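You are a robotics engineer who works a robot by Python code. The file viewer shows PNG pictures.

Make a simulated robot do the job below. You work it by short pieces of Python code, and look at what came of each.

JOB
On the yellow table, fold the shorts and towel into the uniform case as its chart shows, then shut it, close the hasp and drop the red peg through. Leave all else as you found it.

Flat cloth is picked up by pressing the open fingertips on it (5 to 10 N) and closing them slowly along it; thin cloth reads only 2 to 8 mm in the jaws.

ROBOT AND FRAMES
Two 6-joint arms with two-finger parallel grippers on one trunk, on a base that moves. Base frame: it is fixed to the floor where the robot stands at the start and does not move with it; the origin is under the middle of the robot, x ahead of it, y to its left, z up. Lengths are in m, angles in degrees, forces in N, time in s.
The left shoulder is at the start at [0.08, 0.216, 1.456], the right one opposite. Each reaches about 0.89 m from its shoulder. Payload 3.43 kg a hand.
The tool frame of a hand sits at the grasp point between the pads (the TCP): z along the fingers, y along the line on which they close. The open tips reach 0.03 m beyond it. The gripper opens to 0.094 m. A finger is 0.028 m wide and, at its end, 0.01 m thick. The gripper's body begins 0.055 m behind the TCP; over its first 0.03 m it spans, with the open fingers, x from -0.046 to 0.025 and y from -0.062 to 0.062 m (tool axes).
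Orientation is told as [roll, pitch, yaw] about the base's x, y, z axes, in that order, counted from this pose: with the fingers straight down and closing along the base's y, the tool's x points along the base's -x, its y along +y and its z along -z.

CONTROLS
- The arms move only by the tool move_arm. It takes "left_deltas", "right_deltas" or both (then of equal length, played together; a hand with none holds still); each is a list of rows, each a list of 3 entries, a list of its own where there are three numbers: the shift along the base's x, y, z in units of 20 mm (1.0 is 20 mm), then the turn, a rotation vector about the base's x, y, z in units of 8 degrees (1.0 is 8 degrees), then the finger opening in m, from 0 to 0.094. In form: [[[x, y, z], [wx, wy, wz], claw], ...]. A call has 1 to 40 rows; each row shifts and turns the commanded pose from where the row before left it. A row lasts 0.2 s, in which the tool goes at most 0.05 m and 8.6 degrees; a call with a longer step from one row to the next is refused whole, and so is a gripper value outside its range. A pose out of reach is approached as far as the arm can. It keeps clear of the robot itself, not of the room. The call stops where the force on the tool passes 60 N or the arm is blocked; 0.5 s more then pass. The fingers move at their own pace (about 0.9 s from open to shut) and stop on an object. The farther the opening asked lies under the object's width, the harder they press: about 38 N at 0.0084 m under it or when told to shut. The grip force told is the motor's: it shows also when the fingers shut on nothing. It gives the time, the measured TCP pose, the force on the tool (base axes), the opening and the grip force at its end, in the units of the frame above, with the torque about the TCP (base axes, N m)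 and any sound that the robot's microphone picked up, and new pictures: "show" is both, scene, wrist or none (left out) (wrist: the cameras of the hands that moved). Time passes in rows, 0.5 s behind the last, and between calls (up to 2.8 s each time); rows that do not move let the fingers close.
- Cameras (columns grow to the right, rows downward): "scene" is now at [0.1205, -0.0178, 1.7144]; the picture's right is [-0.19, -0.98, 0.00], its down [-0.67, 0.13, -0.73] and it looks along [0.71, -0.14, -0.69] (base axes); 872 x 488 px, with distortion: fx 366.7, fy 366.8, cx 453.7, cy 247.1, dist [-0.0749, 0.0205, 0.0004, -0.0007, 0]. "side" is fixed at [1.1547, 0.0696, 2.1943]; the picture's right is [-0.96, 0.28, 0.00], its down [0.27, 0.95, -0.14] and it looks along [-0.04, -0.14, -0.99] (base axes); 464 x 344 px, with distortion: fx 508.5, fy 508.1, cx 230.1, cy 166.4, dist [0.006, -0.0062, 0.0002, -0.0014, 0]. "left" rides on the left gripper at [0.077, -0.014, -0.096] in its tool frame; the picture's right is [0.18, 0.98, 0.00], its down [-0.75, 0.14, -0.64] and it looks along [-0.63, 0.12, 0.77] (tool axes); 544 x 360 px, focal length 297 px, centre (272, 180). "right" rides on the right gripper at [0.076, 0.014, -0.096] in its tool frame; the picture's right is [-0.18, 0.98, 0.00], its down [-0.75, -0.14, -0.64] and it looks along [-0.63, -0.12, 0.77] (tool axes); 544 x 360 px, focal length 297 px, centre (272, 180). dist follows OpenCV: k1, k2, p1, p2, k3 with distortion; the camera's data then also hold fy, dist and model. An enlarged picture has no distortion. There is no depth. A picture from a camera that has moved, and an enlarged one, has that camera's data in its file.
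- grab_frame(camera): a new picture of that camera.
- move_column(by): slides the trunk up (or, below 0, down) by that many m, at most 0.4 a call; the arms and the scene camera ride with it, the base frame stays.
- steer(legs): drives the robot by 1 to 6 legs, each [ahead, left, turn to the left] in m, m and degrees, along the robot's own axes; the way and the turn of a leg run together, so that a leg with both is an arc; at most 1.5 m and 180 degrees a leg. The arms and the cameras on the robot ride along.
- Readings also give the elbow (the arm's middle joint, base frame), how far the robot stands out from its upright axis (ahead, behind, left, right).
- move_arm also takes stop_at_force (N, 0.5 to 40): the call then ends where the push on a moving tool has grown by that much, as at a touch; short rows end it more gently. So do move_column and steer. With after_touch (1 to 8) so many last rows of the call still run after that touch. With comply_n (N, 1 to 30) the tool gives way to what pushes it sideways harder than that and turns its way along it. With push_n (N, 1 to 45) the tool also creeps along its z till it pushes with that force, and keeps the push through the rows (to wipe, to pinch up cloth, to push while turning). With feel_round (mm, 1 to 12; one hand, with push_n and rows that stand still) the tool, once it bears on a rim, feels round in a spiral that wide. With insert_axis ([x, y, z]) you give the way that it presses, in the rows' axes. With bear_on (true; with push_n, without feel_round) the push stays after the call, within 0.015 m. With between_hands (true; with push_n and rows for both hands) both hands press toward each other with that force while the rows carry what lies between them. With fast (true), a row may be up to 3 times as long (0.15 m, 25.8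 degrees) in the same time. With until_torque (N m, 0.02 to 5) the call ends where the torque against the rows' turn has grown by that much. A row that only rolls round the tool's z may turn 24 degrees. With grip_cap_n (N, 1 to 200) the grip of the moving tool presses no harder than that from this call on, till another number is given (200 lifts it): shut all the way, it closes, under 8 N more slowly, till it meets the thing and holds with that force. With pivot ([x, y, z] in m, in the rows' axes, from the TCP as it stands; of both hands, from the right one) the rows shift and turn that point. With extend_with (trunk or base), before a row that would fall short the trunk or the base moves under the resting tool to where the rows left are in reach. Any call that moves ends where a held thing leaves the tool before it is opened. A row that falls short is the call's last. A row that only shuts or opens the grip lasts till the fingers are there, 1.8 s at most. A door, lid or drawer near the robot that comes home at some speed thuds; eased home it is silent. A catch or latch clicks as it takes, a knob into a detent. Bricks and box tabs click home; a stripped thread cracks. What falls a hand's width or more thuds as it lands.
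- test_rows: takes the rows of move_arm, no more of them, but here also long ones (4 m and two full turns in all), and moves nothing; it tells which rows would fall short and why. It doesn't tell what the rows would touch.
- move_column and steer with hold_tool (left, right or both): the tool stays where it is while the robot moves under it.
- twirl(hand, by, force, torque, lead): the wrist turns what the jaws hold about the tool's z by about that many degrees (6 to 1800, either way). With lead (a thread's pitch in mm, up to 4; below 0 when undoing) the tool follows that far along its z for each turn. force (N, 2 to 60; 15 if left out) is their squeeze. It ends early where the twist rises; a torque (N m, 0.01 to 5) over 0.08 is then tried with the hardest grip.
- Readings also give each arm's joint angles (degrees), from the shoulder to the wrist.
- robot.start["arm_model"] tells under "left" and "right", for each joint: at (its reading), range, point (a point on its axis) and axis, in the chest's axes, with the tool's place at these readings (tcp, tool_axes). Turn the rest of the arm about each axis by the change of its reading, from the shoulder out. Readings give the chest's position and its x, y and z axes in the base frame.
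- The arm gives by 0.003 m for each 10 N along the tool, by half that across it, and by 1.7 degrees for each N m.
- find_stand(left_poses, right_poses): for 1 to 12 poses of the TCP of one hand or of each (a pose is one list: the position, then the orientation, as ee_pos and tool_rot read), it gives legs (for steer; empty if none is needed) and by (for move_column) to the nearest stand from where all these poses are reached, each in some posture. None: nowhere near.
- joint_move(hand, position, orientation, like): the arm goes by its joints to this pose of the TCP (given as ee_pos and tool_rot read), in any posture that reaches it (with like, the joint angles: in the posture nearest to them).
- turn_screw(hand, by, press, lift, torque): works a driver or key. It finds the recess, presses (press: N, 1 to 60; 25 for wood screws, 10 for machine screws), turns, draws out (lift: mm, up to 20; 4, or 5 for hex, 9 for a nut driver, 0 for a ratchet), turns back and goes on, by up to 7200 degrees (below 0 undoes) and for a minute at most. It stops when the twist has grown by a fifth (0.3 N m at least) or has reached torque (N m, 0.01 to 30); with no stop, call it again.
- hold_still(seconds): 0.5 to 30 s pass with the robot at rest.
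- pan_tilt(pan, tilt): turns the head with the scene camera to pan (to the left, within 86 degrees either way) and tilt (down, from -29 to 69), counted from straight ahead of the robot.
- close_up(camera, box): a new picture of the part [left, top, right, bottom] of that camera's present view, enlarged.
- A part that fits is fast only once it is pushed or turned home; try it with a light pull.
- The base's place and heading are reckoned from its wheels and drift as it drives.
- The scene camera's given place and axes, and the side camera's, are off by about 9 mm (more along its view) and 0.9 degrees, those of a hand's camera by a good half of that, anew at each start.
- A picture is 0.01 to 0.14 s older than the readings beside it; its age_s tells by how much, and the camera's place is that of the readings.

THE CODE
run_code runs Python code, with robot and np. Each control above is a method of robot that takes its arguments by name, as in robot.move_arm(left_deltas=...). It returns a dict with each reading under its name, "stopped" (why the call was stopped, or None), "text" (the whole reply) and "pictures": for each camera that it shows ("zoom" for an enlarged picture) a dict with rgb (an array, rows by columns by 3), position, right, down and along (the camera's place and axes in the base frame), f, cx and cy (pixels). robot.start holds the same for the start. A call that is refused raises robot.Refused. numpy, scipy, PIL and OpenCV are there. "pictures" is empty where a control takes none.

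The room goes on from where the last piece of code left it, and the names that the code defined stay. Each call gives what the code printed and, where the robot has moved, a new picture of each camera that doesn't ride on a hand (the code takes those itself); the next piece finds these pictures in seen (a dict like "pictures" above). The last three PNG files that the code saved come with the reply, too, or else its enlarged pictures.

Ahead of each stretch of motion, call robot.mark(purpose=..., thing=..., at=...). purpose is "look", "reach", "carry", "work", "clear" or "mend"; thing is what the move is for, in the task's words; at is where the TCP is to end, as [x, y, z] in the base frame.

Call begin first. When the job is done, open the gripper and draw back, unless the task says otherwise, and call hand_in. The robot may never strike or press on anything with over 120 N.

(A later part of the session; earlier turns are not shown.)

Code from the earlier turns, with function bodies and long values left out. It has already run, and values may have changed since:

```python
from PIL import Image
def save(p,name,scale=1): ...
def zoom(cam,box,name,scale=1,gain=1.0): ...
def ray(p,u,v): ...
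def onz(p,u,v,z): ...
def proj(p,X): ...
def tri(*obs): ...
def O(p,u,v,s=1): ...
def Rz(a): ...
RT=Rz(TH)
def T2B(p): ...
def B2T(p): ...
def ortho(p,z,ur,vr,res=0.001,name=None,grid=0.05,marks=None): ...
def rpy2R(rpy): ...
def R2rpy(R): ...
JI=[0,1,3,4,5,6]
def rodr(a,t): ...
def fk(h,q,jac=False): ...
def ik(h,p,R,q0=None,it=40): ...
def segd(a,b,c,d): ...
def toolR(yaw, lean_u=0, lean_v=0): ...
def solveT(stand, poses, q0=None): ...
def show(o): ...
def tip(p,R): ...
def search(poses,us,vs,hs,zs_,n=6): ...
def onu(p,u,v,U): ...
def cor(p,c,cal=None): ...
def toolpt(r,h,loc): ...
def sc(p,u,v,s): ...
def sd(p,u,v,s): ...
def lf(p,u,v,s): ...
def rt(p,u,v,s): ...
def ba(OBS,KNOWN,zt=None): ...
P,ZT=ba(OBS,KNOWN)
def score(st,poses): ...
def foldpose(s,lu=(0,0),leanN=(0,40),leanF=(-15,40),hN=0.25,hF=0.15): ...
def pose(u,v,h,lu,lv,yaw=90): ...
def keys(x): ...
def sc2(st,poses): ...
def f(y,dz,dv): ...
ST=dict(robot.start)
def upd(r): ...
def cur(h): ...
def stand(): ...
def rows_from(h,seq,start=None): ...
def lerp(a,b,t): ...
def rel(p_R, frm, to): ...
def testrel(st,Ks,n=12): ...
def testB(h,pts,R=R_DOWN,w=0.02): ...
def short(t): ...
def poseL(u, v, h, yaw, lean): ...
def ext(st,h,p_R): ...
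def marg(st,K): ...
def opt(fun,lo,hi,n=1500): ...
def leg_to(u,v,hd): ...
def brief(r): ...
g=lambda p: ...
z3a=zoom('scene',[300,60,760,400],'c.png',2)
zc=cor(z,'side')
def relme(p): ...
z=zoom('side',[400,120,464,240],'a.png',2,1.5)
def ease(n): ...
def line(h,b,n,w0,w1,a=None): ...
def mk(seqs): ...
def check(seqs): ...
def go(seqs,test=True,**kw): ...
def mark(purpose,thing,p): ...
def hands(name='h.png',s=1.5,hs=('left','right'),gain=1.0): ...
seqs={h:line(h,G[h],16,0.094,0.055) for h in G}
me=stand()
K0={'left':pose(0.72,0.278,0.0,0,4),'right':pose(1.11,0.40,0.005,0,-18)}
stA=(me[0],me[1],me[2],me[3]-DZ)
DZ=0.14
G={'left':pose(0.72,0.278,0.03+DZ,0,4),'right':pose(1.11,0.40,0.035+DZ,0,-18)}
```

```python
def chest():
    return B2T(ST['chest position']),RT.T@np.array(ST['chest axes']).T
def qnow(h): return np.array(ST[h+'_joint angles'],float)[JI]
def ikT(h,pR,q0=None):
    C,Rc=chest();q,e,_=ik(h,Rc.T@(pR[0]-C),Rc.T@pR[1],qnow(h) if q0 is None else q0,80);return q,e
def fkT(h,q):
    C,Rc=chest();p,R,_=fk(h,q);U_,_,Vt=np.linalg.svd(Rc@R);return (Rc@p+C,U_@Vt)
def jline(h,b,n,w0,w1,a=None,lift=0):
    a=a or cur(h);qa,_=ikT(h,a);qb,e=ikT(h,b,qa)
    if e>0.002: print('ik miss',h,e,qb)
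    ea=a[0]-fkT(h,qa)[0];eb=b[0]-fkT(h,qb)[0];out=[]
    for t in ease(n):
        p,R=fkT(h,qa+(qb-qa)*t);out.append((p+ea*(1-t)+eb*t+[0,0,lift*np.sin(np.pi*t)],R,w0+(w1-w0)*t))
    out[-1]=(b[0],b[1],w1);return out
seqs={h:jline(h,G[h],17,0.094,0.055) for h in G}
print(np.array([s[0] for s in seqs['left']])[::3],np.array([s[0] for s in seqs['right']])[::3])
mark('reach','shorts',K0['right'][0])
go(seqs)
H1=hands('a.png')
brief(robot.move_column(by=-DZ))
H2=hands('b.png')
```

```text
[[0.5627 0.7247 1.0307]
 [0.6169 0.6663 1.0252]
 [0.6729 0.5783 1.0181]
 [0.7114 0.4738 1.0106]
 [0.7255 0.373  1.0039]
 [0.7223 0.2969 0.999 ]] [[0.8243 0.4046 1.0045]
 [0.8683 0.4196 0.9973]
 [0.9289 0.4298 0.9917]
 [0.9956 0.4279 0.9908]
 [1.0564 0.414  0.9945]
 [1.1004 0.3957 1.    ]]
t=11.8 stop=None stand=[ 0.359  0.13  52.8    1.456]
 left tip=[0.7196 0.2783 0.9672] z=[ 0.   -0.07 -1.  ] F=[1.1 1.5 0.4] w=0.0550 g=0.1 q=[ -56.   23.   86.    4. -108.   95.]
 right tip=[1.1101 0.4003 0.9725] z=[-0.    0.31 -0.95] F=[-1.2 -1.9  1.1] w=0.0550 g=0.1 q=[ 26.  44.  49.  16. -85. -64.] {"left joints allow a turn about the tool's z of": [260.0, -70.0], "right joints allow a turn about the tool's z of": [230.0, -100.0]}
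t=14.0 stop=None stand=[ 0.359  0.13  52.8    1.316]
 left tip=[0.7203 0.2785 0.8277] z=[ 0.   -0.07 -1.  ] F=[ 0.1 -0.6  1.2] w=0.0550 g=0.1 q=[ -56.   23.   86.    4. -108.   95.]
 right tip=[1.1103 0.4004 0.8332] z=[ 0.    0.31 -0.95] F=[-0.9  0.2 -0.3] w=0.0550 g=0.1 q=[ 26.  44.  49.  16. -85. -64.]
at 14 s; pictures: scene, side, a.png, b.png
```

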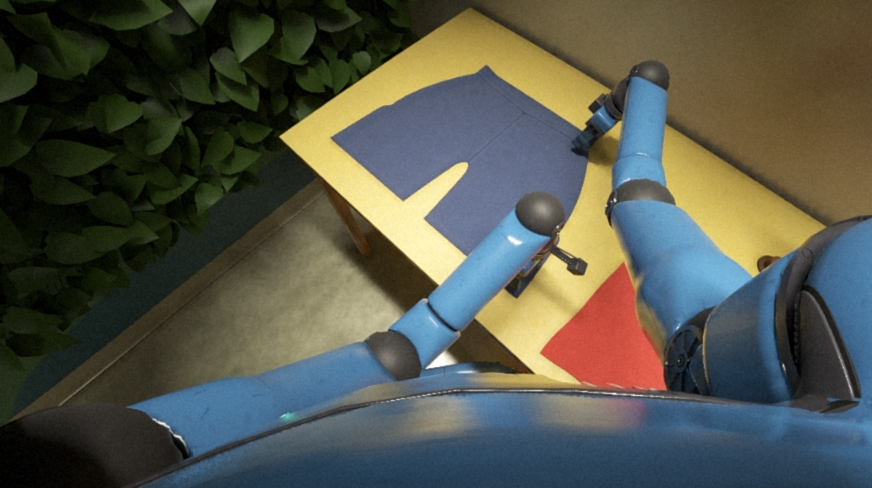

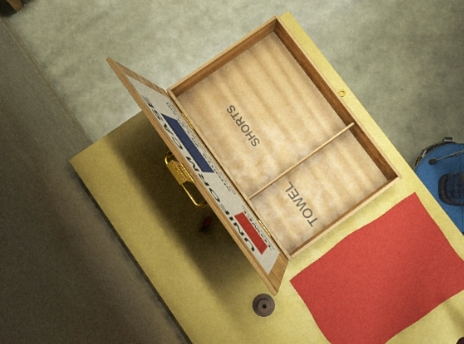

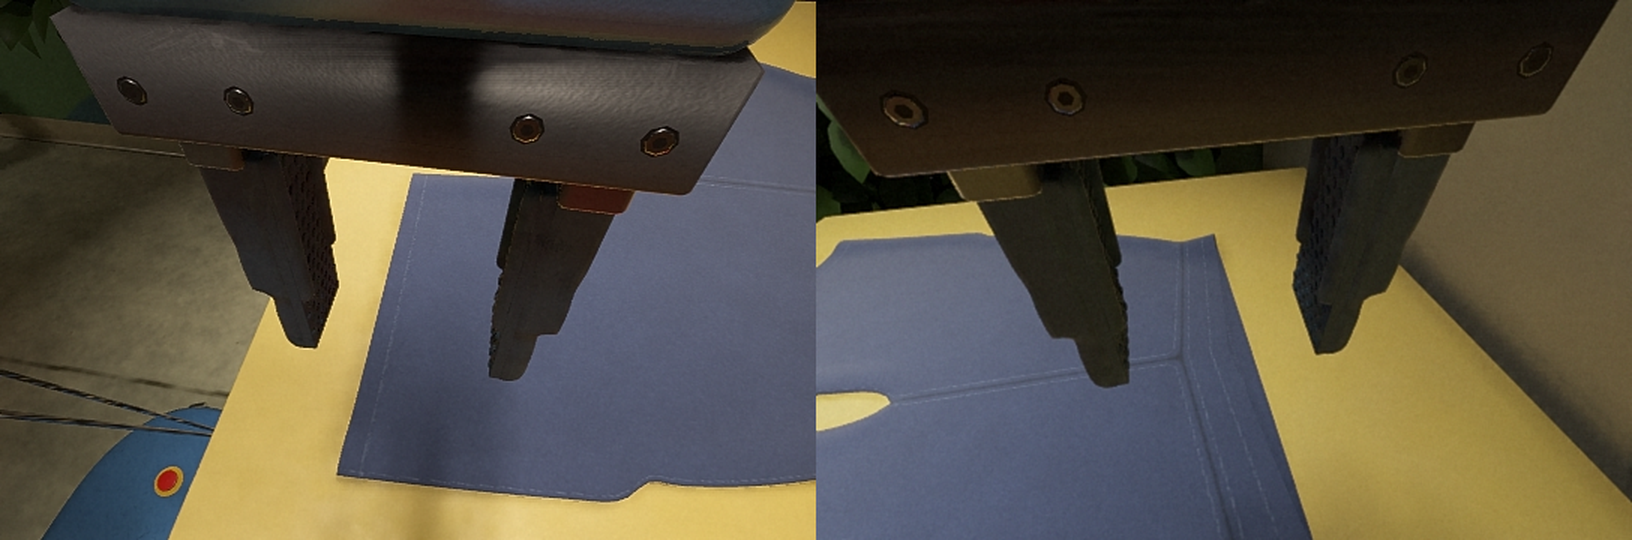

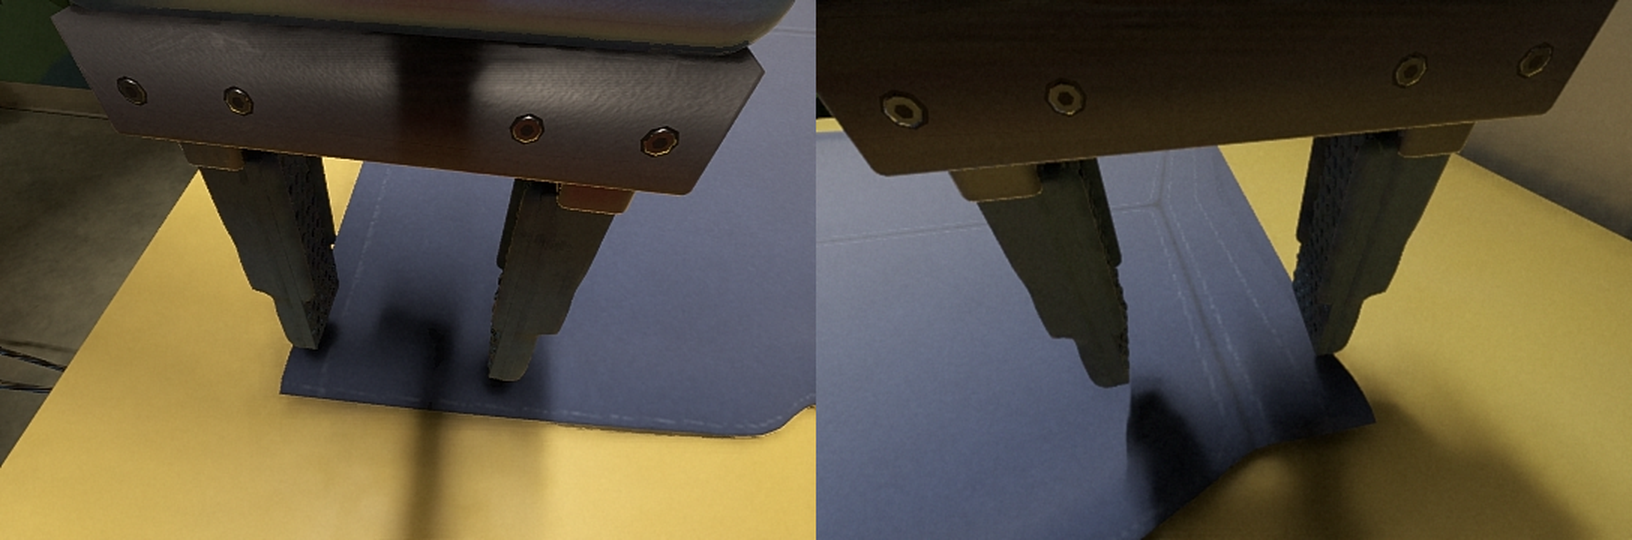

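```python
def hl(u,v,s=1.5,off=0): return 543-((u-off+0.5)/s-0.5),359-((v+0.5)/s-0.5)
def hr(u,v,s=1.5): return hl(u,v,s,544*s)
X,e=tri((cor(H1['left'],'left'),*hl(338,475)),(cor(H2['left'],'left'),*hl(280,394)));print('hem corner',B2T(X),e)
X,e=tri((cor(H1['right'],'right'),*hr(1182,357)),(cor(H2['right'],'right'),*hr(1162,204)));print('waist seam mid',B2T(X),e)
def foot(K,w):
    return [K[0]+K[1]@np.array([x,y,0.03]) for x in (-0.014,0.014) for y in (-w/2-0.01,-w/2,w/2,w/2+0.01)]
def orthoH(ps,h,c,z,name=None,marks=None,half=0.09,res=0.0003):
    ortho(cor(ps[h],h),z,(c[0]-half,c[0]+half),(c[1]-half,c[1]+half),res,'_t.png',0.02,marks);return np.array(Image.open('_t.png'))
import os
a=orthoH(H2,'left',(0.72,0.28),ZT+0.006,marks=foot(K0['left'],0.055));b=orthoH(H2,'right',(1.11,0.40),ZT+0.008,marks=foot(K0['right'],0.055))
os.remove('_t.png');n=min(a.shape[0],b.shape[0]);save(np.concatenate([a[:n],b[:n]],1),'a.png')
```

```text
hem corner [0.6761 0.2568 0.8043] [0.0006, 0.0006]
waist seam mid [1.0964 0.5674 0.8055] [0.0009, 0.0009]
at 14 s; pictures: a.png
```

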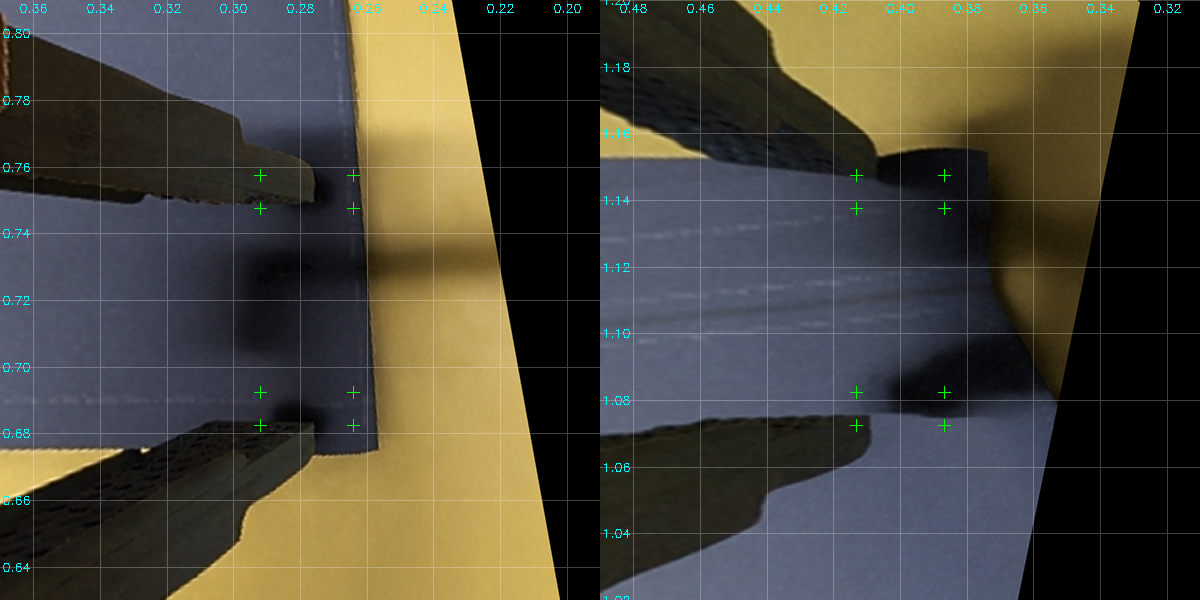

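```python
K={'left':pose(0.72,0.278,0.009,0,4),'right':pose(1.11,0.397,0.013,0,-18)}
seqs={h:line(h,K[h],4,0.055,0.055)+[K[h]+(0.055,)]*5 for h in K}
r=go(seqs,push_n=8)
print(r['text'][-500:])
H3=hands('a.png',gain=1.3)
```

```text
t=16.2 stop=None stand=[ 0.359  0.13  52.8    1.316]
 left tip=[0.719  0.2777 0.8031] z=[-0.   -0.06 -1.  ] F=[0.3 0.1 5.4] w=0.0550 g=0.1 q=[ -56.   22.   82.    4. -104.   94.]
 right tip=[1.111  0.4012 0.8074] z=[ 0.01  0.32 -0.95] F=[-0.9  1.2  8. ] w=0.0550 g=0.0 q=[ 27.  44.  43.  17. -79. -66.] {'left_mean force': [-0.68, 0.01, 2.83], 'right_mean force': [-1.41, -0.01, 9.02], "left joints allow a turn about the tool's z of": [260.0, -70.0], "right joints allow a turn about the tool's z of": [230.0, -100.0]}
gles: [26.6, 44.2, 0.0, 43.0, 16.7, -78.7, -65.9]
right_elbow: [0.717, 0.452, 1.082]
left joints allow a turn about the tool's z of: [260.0, -70.0]
right joints allow a turn about the tool's z of: [230.0, -100.0]
trunk travel left (down, up): [-0.647, 0.193]
robot x, y, heading: [0.295, 0.2421, 72.3]
stands out: [0.7, 0.37, 0.33, 0.54]
chest position: [0.2914, 0.2404, 1.3157]
chest axes: [[0.3027, 0.9531, 0.0011], [-0.9531, 0.3027, -0.0009], [-0.0012, -0.0008, 1.0]]
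head pan, tilt: [-10.1, 66.0]
at 16 s; pictures: scene, side, a.png
```

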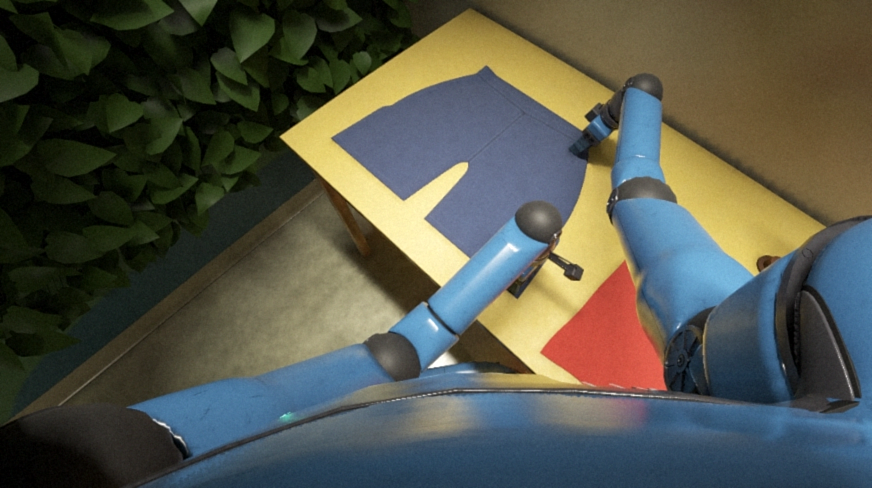

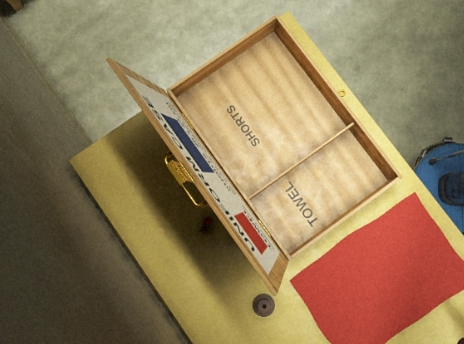

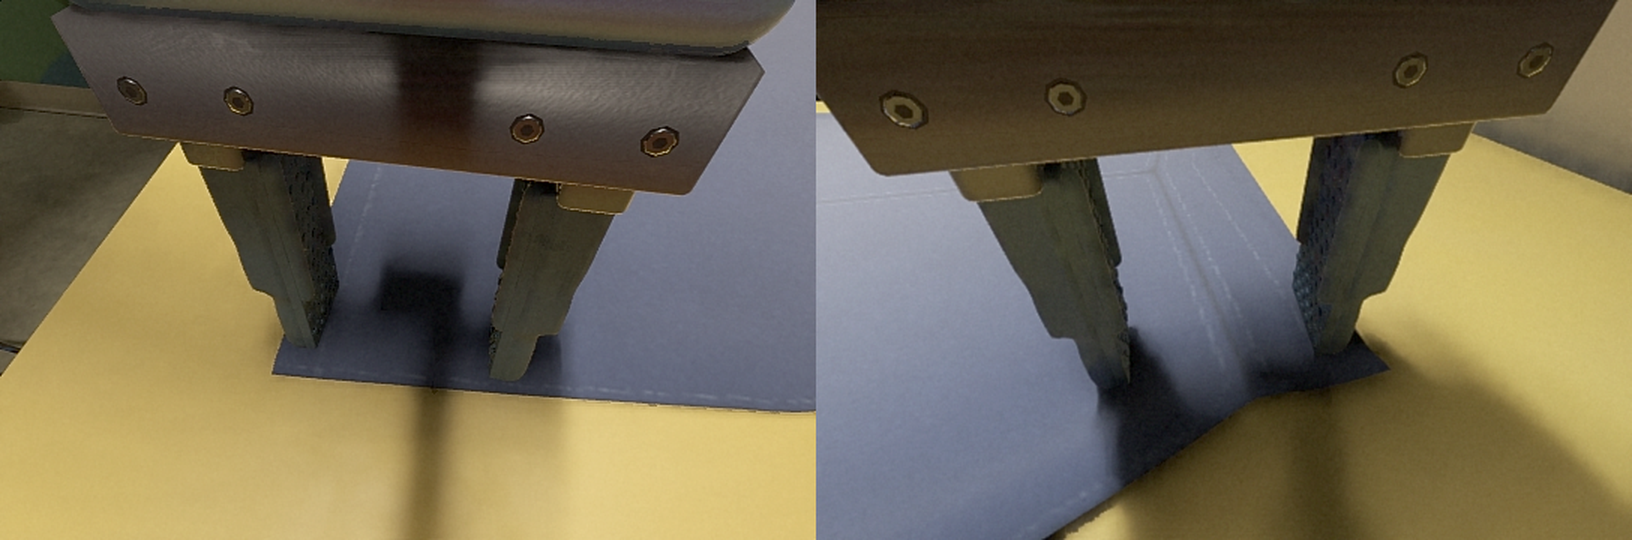

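```python
def pinch(shifts,w0,n=8,pre=2,push=8,**kw):
    seqs={}
    for h,s in shifts.items():
        p,R=cur(h);ws=list(np.linspace(w0,0.012,n)[1:])+[0.0]
        seqs[h]=[(p,R,w0)]*pre+[(p+np.array(s)*(i+1)/n,R,w) for i,w in enumerate(ws)]+[(p+np.array(s),R,0.0)]*2
    return go(seqs,test=False,push_n=push,**kw)
mark('work','shorts',cur('right')[0]+[-0.02,0,0])
r=pinch({'left':[0.02,0,0],'right':[-0.02,0,0]},0.055)
H4=hands('a.png',gain=1.3)
```

```text
t=18.7 stop=None stand=[ 0.359  0.13  52.8    1.316]
 left tip=[0.7393 0.2771 0.803 ] z=[-0.01 -0.06 -1.  ] F=[-1.9  1.7  7.4] w=0.0055 g=8.4 q=[ -56.   26.   76.    4. -102.   94.]
 right tip=[1.0921 0.4013 0.8074] z=[ 0.01  0.32 -0.95] F=[ 1.3 -0.2 10.3] w=0.0047 g=37.8 q=[ 26.  40.  52.  16. -82. -64.] {'left_mean force': [-2.79, 0.23, 8.17], 'right_mean force': [1.26, 1.47, 8.49], "left joints allow a turn about the tool's z of": [260.0, -70.0], "right joints allow a turn about the tool's z of": [230.0, -100.0]}
at 19 s; pictures: scene, side, a.png
```

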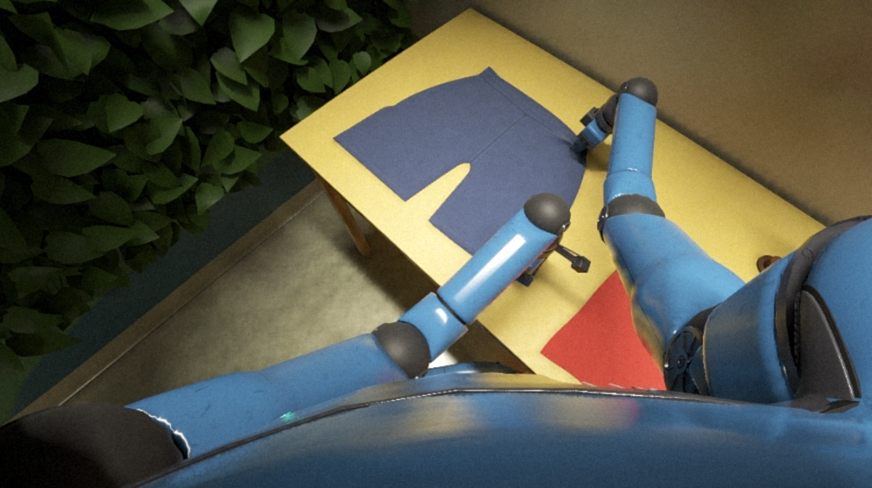

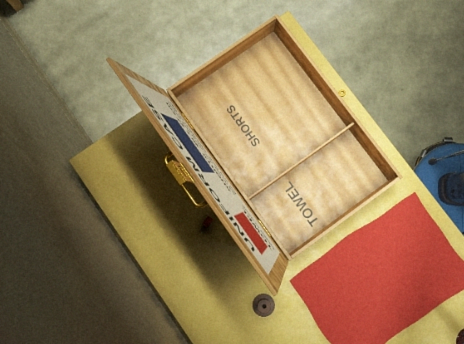

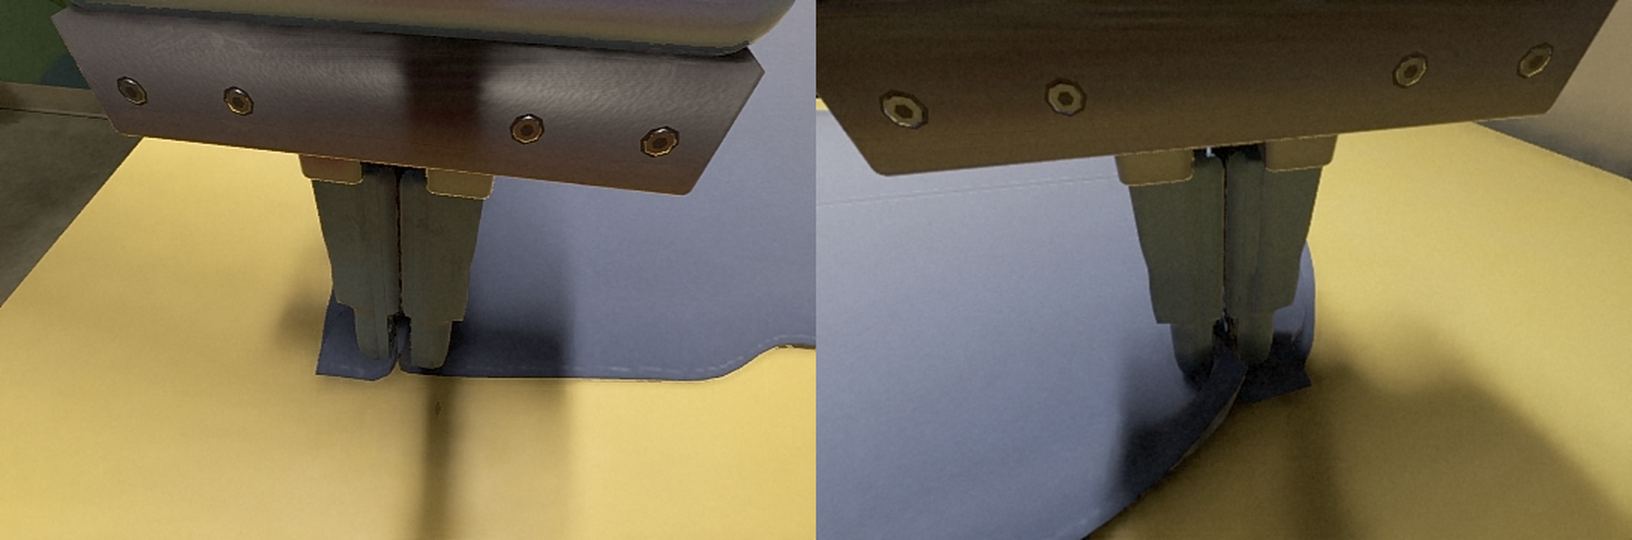

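```python
def top(name,ur=(0.55,1.25),vr=(0.15,1.0),z=None,res=0.0007,box=None,marks=None,gain=1.0):
    p=robot.grab_frame(camera='scene')['pictures']['scene'];z=ZT+0.005 if z is None else z
    if box is None:
        c=proj(cor(p,'scene'),np.array([T2B([u,v,z]) for u in ur for v in vr]))
        lo=np.clip(c.min(0),0,[872,488]);hi=np.clip(c.max(0),0,[872,488]);box=[int(lo[0]),int(lo[1]),int(hi[0]),int(hi[1])]
    zp=robot.close_up(camera='scene',box=box)['pictures']['zoom']
    if gain!=1: zp=dict(zp,rgb=(255*(zp['rgb']/255.)**(1/gain)).astype(np.uint8))
    ortho(cor(zp,'scene'),z,ur,vr,res,name,0.05,marks);return zp
zp=top('a.png',gain=1.3);save(zp,'b.png',2)
```

```text
at 19 s; pictures: a.png, b.png
```

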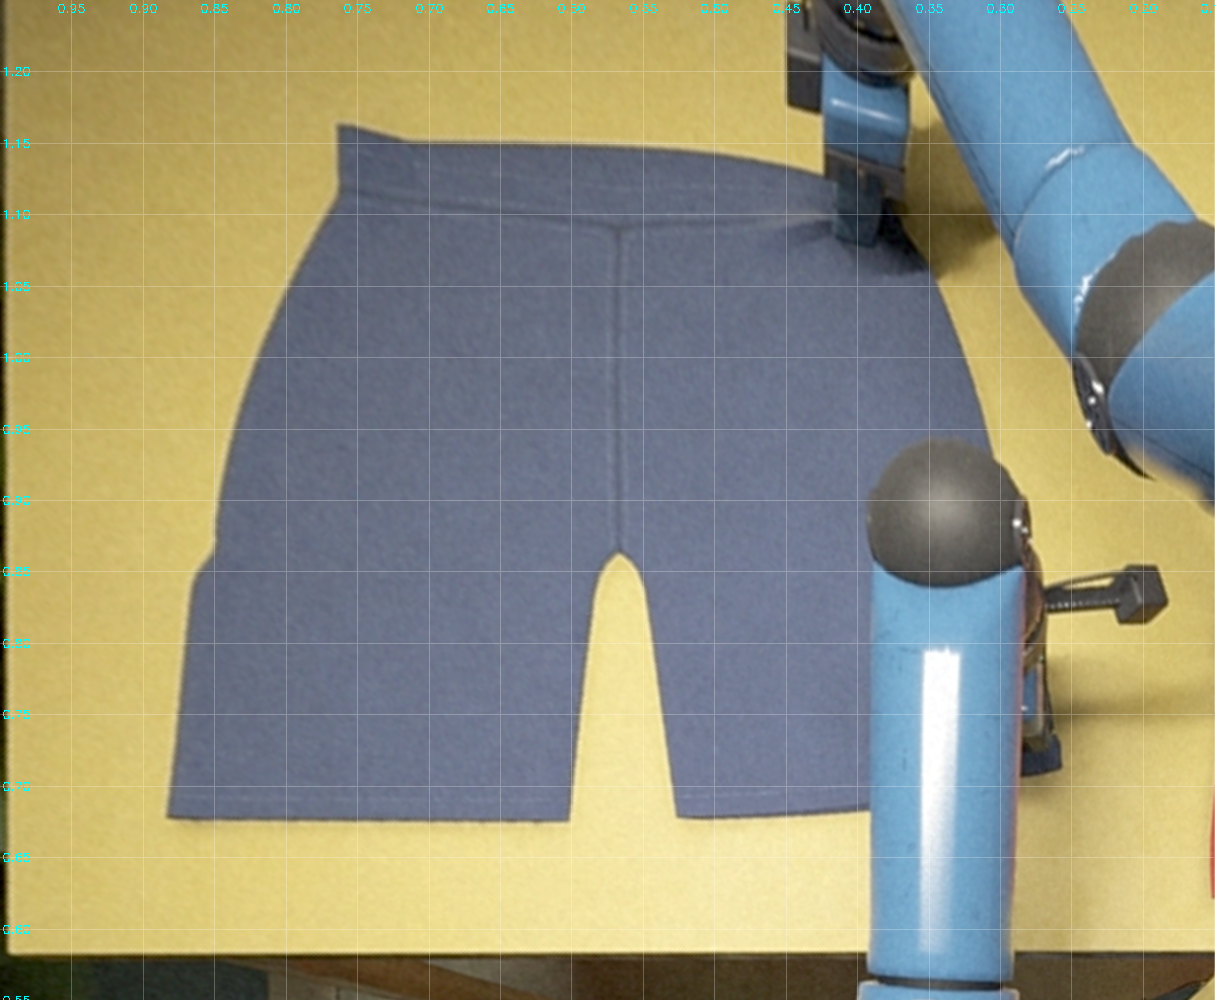

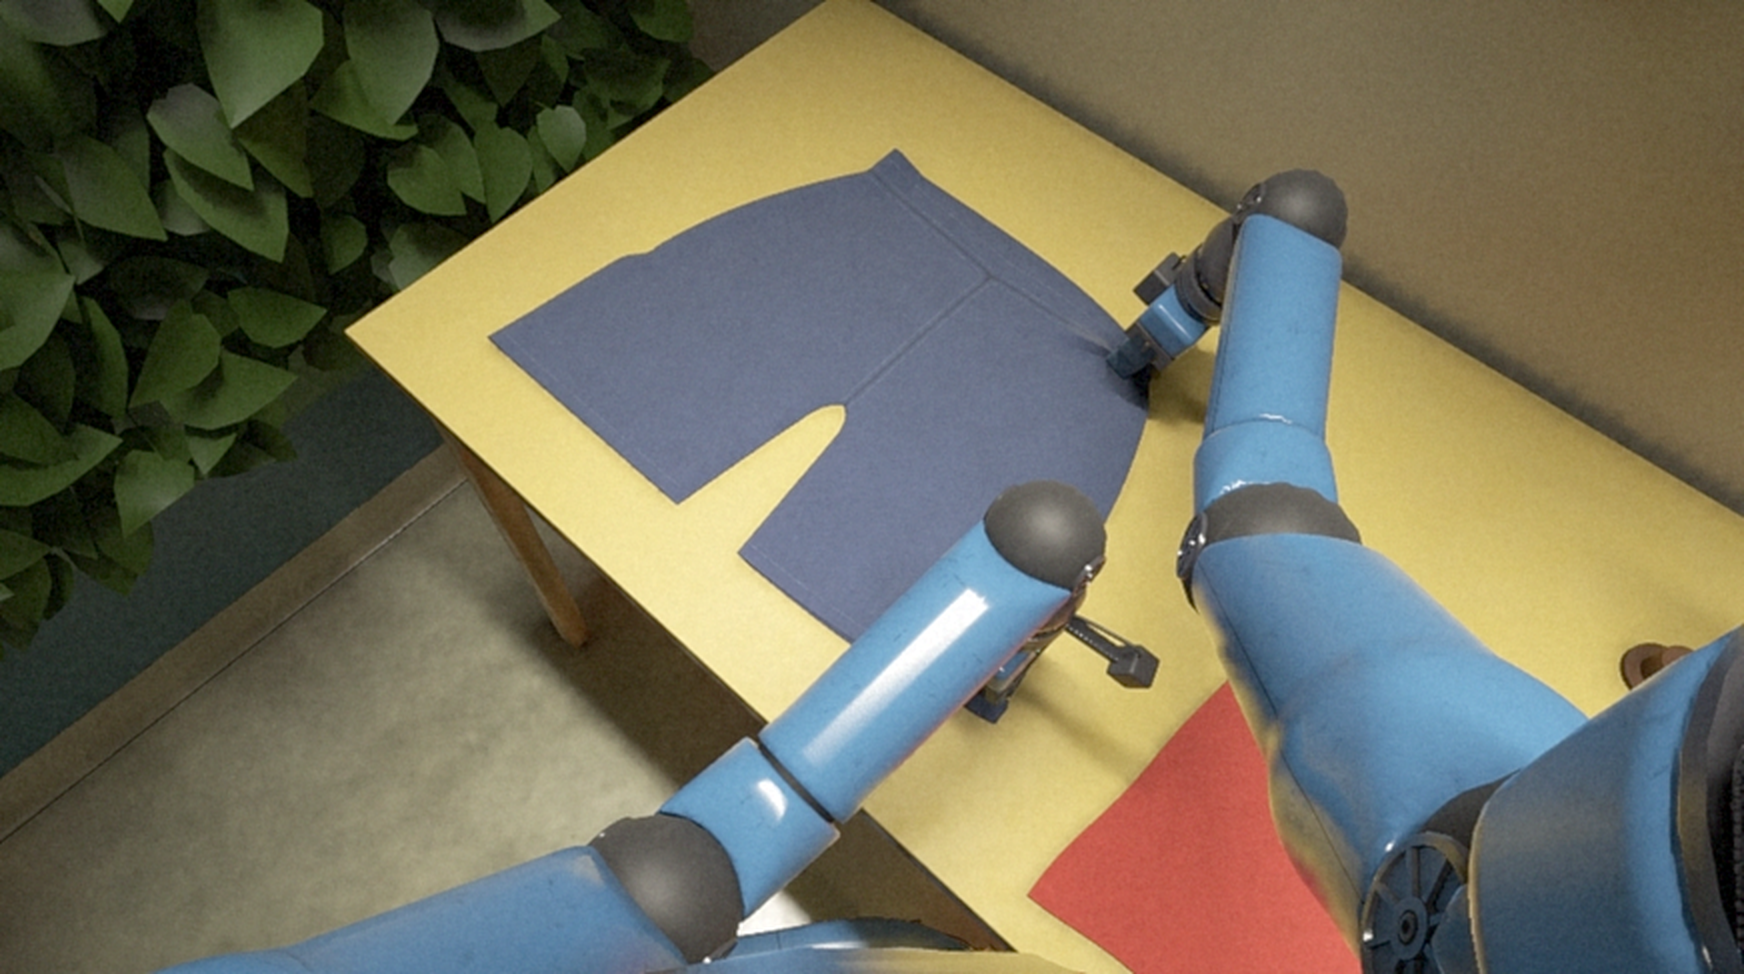

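```python
AX=0.567;me=stand()
for z in (1.316,1.38):
  for lu in (-10,-20,-30):
    K1={'left':pose(0.746,AX-0.13,0.22,lu,8),'right':pose(1.086,AX-0.135,0.09,-5,-8)}
    st_=(me[0],me[1],me[2],z);o=solveT(st_,K1);print(z,lu,np.round(o['left']['q']),'%.3f'%o['left']['e'],'ext %.3f'%ext(st_,'right',K1['right']),'d %.3f'%o['d'])
K2={'left':pose(0.746,AX+0.11,0.22,-25,8),'right':pose(1.086,AX+0.105,0.09,-5,-8)}
K3={'left':pose(0.739,AX+0.255,0.025,0,40),'right':pose(1.092,AX+0.13,0.025,-8,30)}
for hd in (52.8,45,38):
  for v in (0.45,0.5,0.55,0.6,0.65):
    st_=(0.36,v,hd,1.316);print(hd,v,round(marg(st_,K2)[0],2),round(marg(st_,K3)[0],2),round(ext(st_,'right',K3['right']),3))
```

```text
1.316 -10 [ -35.   37.  100.   14. -115.   81.] 0.086 ext 0.624 d 0.220
1.316 -20 [ -34.   31.  108.   16. -115.   80.] 0.038 ext 0.624 d 0.223
1.316 -30 [ -32.   25.  115.   19. -112.   79.] 0.000 ext 0.624 d 0.226
1.38 -10 [ -36.   31.   96.   12. -115.   79.] 0.026 ext 0.647 d 0.228
1.38 -20 [ -34.   25.  104.   15. -112.   78.] 0.000 ext 0.647 d 0.232
1.38 -30 [ -32.   19.  110.   18. -102.   76.] 0.000 ext 0.647 d 0.236
52.8 0.45 -6.82 -4.28 0.711
52.8 0.5 -5.51 -1.36 0.682
52.8 0.55 -3.18 1.19 0.655
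52.8 0.6 -1.79 1.31 0.631
52.8 0.65 -3.96 1.55 0.61
45 0.45 -14.79 -6.84 0.736
45 0.5 -13.0 -3.82 0.706
45 0.55 -10.25 -1.03 0.678
45 0.6 -6.58 0.9 0.653
45 0.65 -2.41 1.25 0.631
38 0.45 -22.09 -9.29 0.761
38 0.5 -19.92 -6.2 0.73
38 0.55 -16.88 -3.33 0.701
38 0.6 -12.98 0.24 0.675
38 0.65 -8.16 1.02 0.652
at 19 s; pictures: none, as the robot has not moved
```

```python
K1={'left':pose(0.746,AX-0.13,0.21,-30,10),'right':pose(1.086,AX-0.135,0.09,-12,-8)}
K2={h:(K1[h][0]+[0,0.24,0],K1[h][1]) for h in K1}
vs=np.arange(0.33,0.72,0.02)
for z in (1.316,1.37):
    print(z,'v from .33 step .02')
    for t in np.linspace(0,1,11):
        K={h:lerp(K2[h],K3[h],t) for h in K2}
        print('%.1f'%t,''.join('#' if x>0.7 else '+' if x>0 else '.' for x in [marg((0.36,v,52.8,z),K)[0] for v in vs]))
for v in (0.37,0.45,0.5,0.55): show(solveT((0.36,v,52.8,1.316),K2))
```

```text
1.316 v from .33 step .02
0.0 ++++++++++++........
0.1 +++++++++++##+......
0.2 +++++++++++###+.....
0.3 +++++++++++####+....
0.4 .++++++++++#####+...
0.5 ..+++++++++######++.
0.6 ....++++++#########+
0.7 .....+++++##########
0.8 ......+++###########
0.9 ........+###########
1.0 .........+##########
1.37 v from .33 step .02
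0.0 ############........
0.1 #############+......
0.2 +#############+.....
0.3 .+##############....
0.4 ...+#############+..
0.5 ....+#############+.
0.6 .....++#############
0.7 .......+############
0.8 ........++##########
0.9 ..........+#########
1.0 ............+#######
   left e0.0000 [ -31.   24.  113.   21. -111.   78.] mg 4 el [0.4  0.63 1.  ] wr [0.63 0.72 1.21]
   right e0.0001 [ 17.  38.  69.  -1. -93. -55.] mg 22 el [0.78 0.45 1.06] wr [1.04 0.64 1.12]
   dist 0.217
   left e0.0001 [ -42.   21.  118.   16. -111.   86.] mg 4 el [0.4  0.67 0.99] wr [0.63 0.72 1.21]
   right e0.0001 [ 24.  31.  82.   1. -99. -61.] mg 16 el [0.77 0.49 1.02] wr [1.04 0.64 1.12]
   dist 0.187
   left e0.0000 [ -49.   20.  119.   13. -110.   91.] mg 5 el [0.4  0.7  0.99] wr [0.63 0.72 1.21]
   right e0.0000 [  29.   27.   88.    2. -101.  -66.] mg 14 el [0.76 0.52 1.01] wr [1.04 0.64 1.12]
   dist 0.166
   left e0.0000 [ -57.   20.  119.    9. -109.   96.] mg 6 el [0.4  0.73 0.99] wr [0.63 0.72 1.21]
   right e0.0000 [  34.   25.   93.    4. -103.  -71.] mg 12 el [0.75 0.54 1.  ] wr [1.04 0.64 1.12]
   dist 0.142
at 19 s; pictures: none, as the robot has not moved
```

```python
def tipof(pR): return pR[0]+0.03*pR[1][:,2]
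def bez(h,b,ctrl,n,w0,w1=None,a=None,rt=lambda t:t):
    a=a or cur(h);w1=w0 if w1 is None else w1
    pts=[tipof(a)]+[np.array(c,float) for c in ctrl]+[tipof(b)];out=[]
    for t in ease(n):
        q=pts
        while len(q)>1: q=[q[i]*(1-t)+q[i+1]*t for i in range(len(q)-1)]
        R=lerp(a,b,rt(t))[1];out.append((q[0]-0.03*R[:,2],R,w0+(w1-w0)*t))
    return out
K1={'left':pose(0.742,AX-0.135,0.21,-30,10),'right':pose(1.089,AX-0.13,0.09,-10,-8)}
seqs={'left':bez('left',K1['left'],[[0.74,0.31,ZT+0.13]],14,0),'right':bez('right',K1['right'],[[1.091,0.408,ZT+0.055]],14,0)}
mark('work','shorts',K1['right'][0])
r=go(seqs)
H5=hands('a.png',gain=1.3)
zp=zoom('scene',[320,50,680,310],'b.png',2,1.3)
```

```text
t=22.1 stop=None stand=[ 0.359  0.13  52.8    1.316]
 left tip=[0.7427 0.4317 1.0044] z=[ 0.49 -0.18 -0.85] F=[ 1.  -1.  -0.7] w=0.0046 g=5.4 q=[ -32.   23.  114.   21. -111.   79.]
 right tip=[1.0869 0.436  0.8803] z=[ 0.15  0.14 -0.98] F=[-1.6 -0.4 -0.2] w=0.0046 g=38.1 q=[ 17.  41.  64.   1. -93. -55.] {"left joints allow a turn about the tool's z of": [250.0, -90.0], "right joints allow a turn about the tool's z of": [220.0, -110.0]}
at 22 s; pictures: scene, side, a.png, b.png
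```

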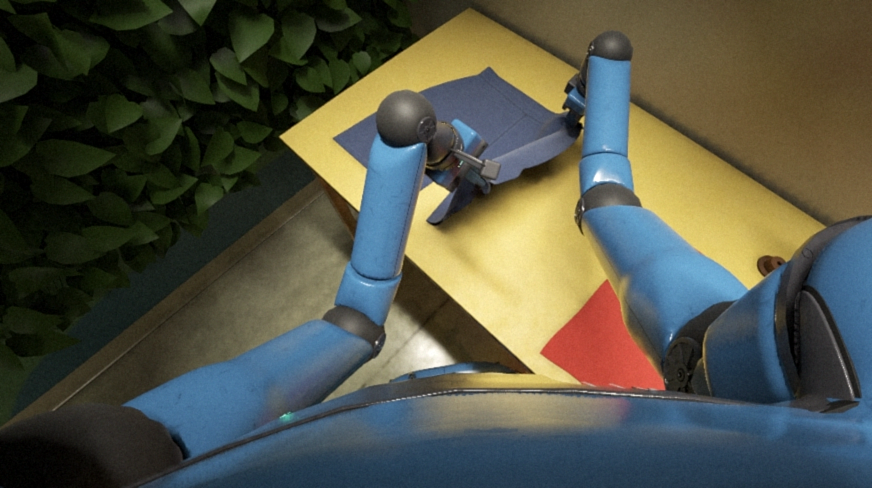

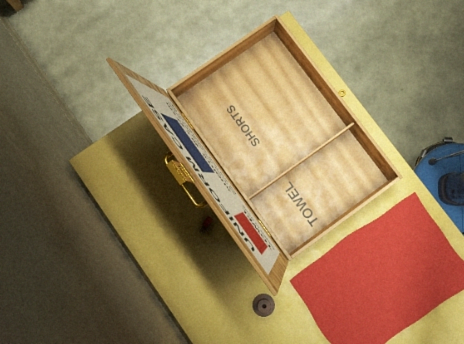

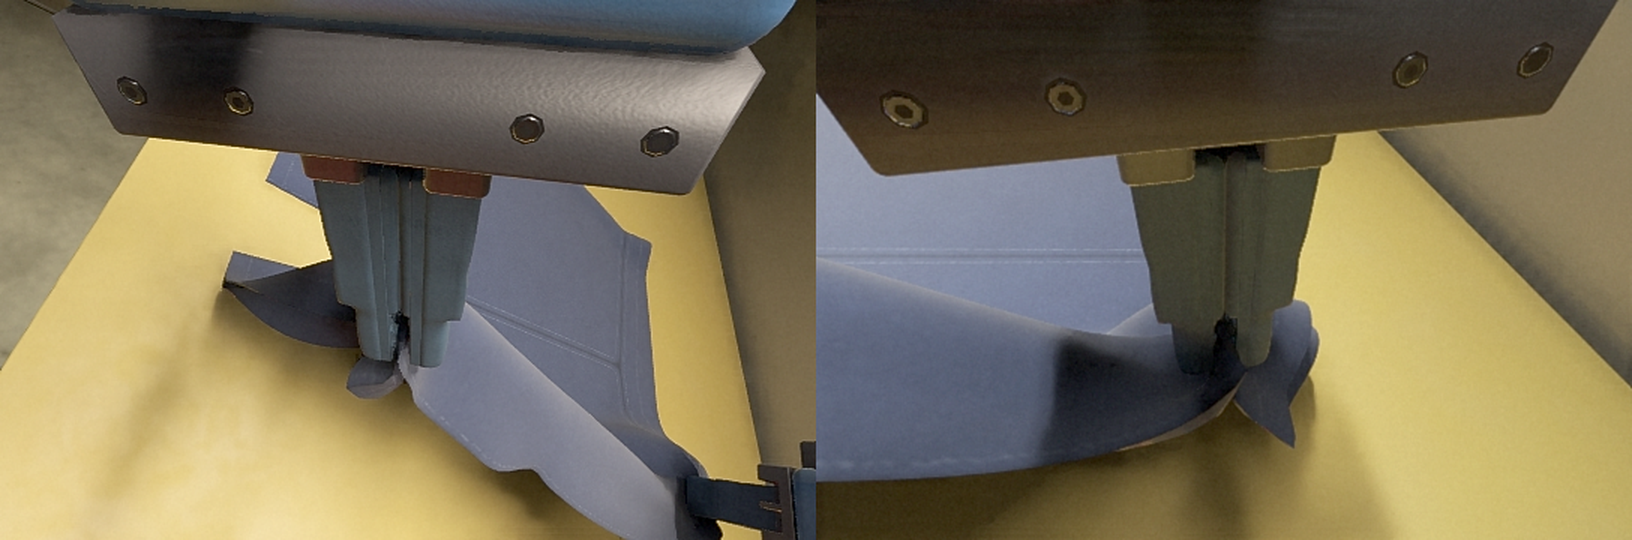

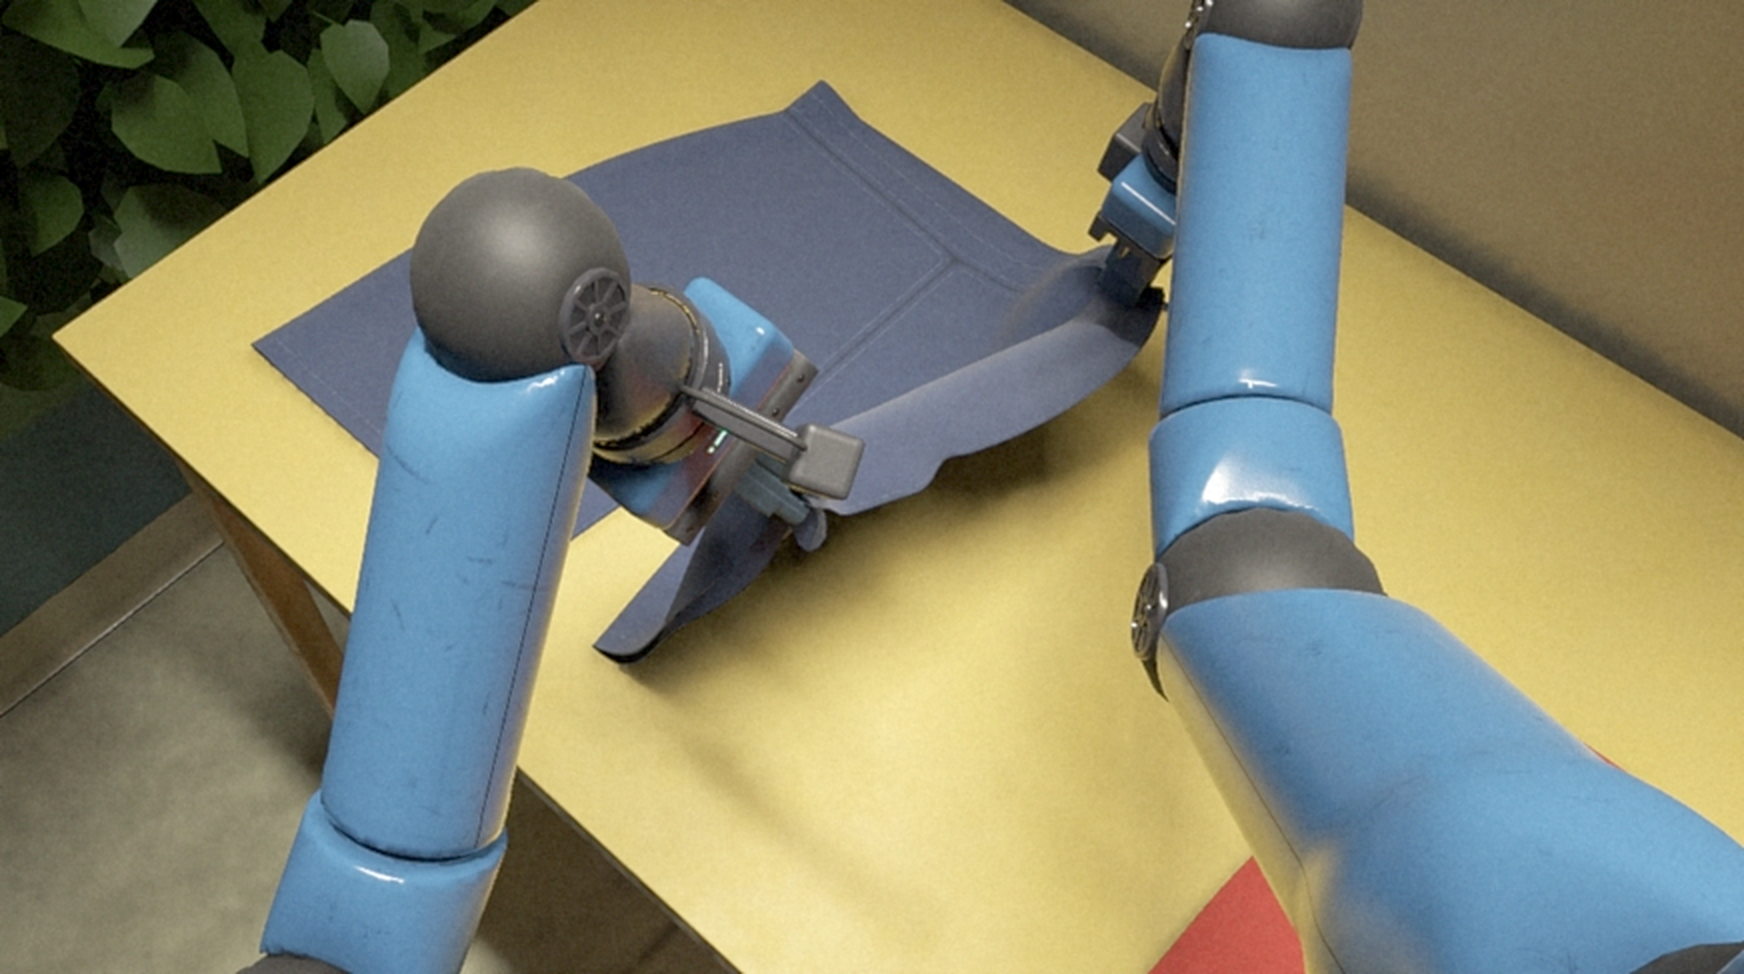

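```python
me=stand();leg=leg_to(me[0],me[1]+0.25,me[2]);print(leg)
mark('work','shorts',cur('right')[0]+[0,0.25,0])
r=brief(robot.steer(legs=[leg]))
H6=hands('a.png',gain=1.3)
zp=zoom('scene',[320,60,720,360],'b.png',2,1.3)
_=top('c.png',gain=1.3)
```

```text
[0.19913247950604906, 0.15114977871559374, 0.0]
t=25.0 stop=None stand=[ 0.36   0.382 52.6    1.316]
 left tip=[0.7454 0.6801 1.0046] z=[ 0.49 -0.18 -0.85] F=[ 0.9  2.5 -0.6] w=0.0046 g=5.4 q=[ -32.   23.  114.   21. -111.   79.]
 right tip=[1.0896 0.6834 0.8807] z=[ 0.16  0.14 -0.98] F=[-0.7 -1.   0.1] w=0.0046 g=38.0 q=[ 17.  41.  64.   1. -93. -55.]
at 25 s; pictures: scene, side, a.png, b.png, c.png
```

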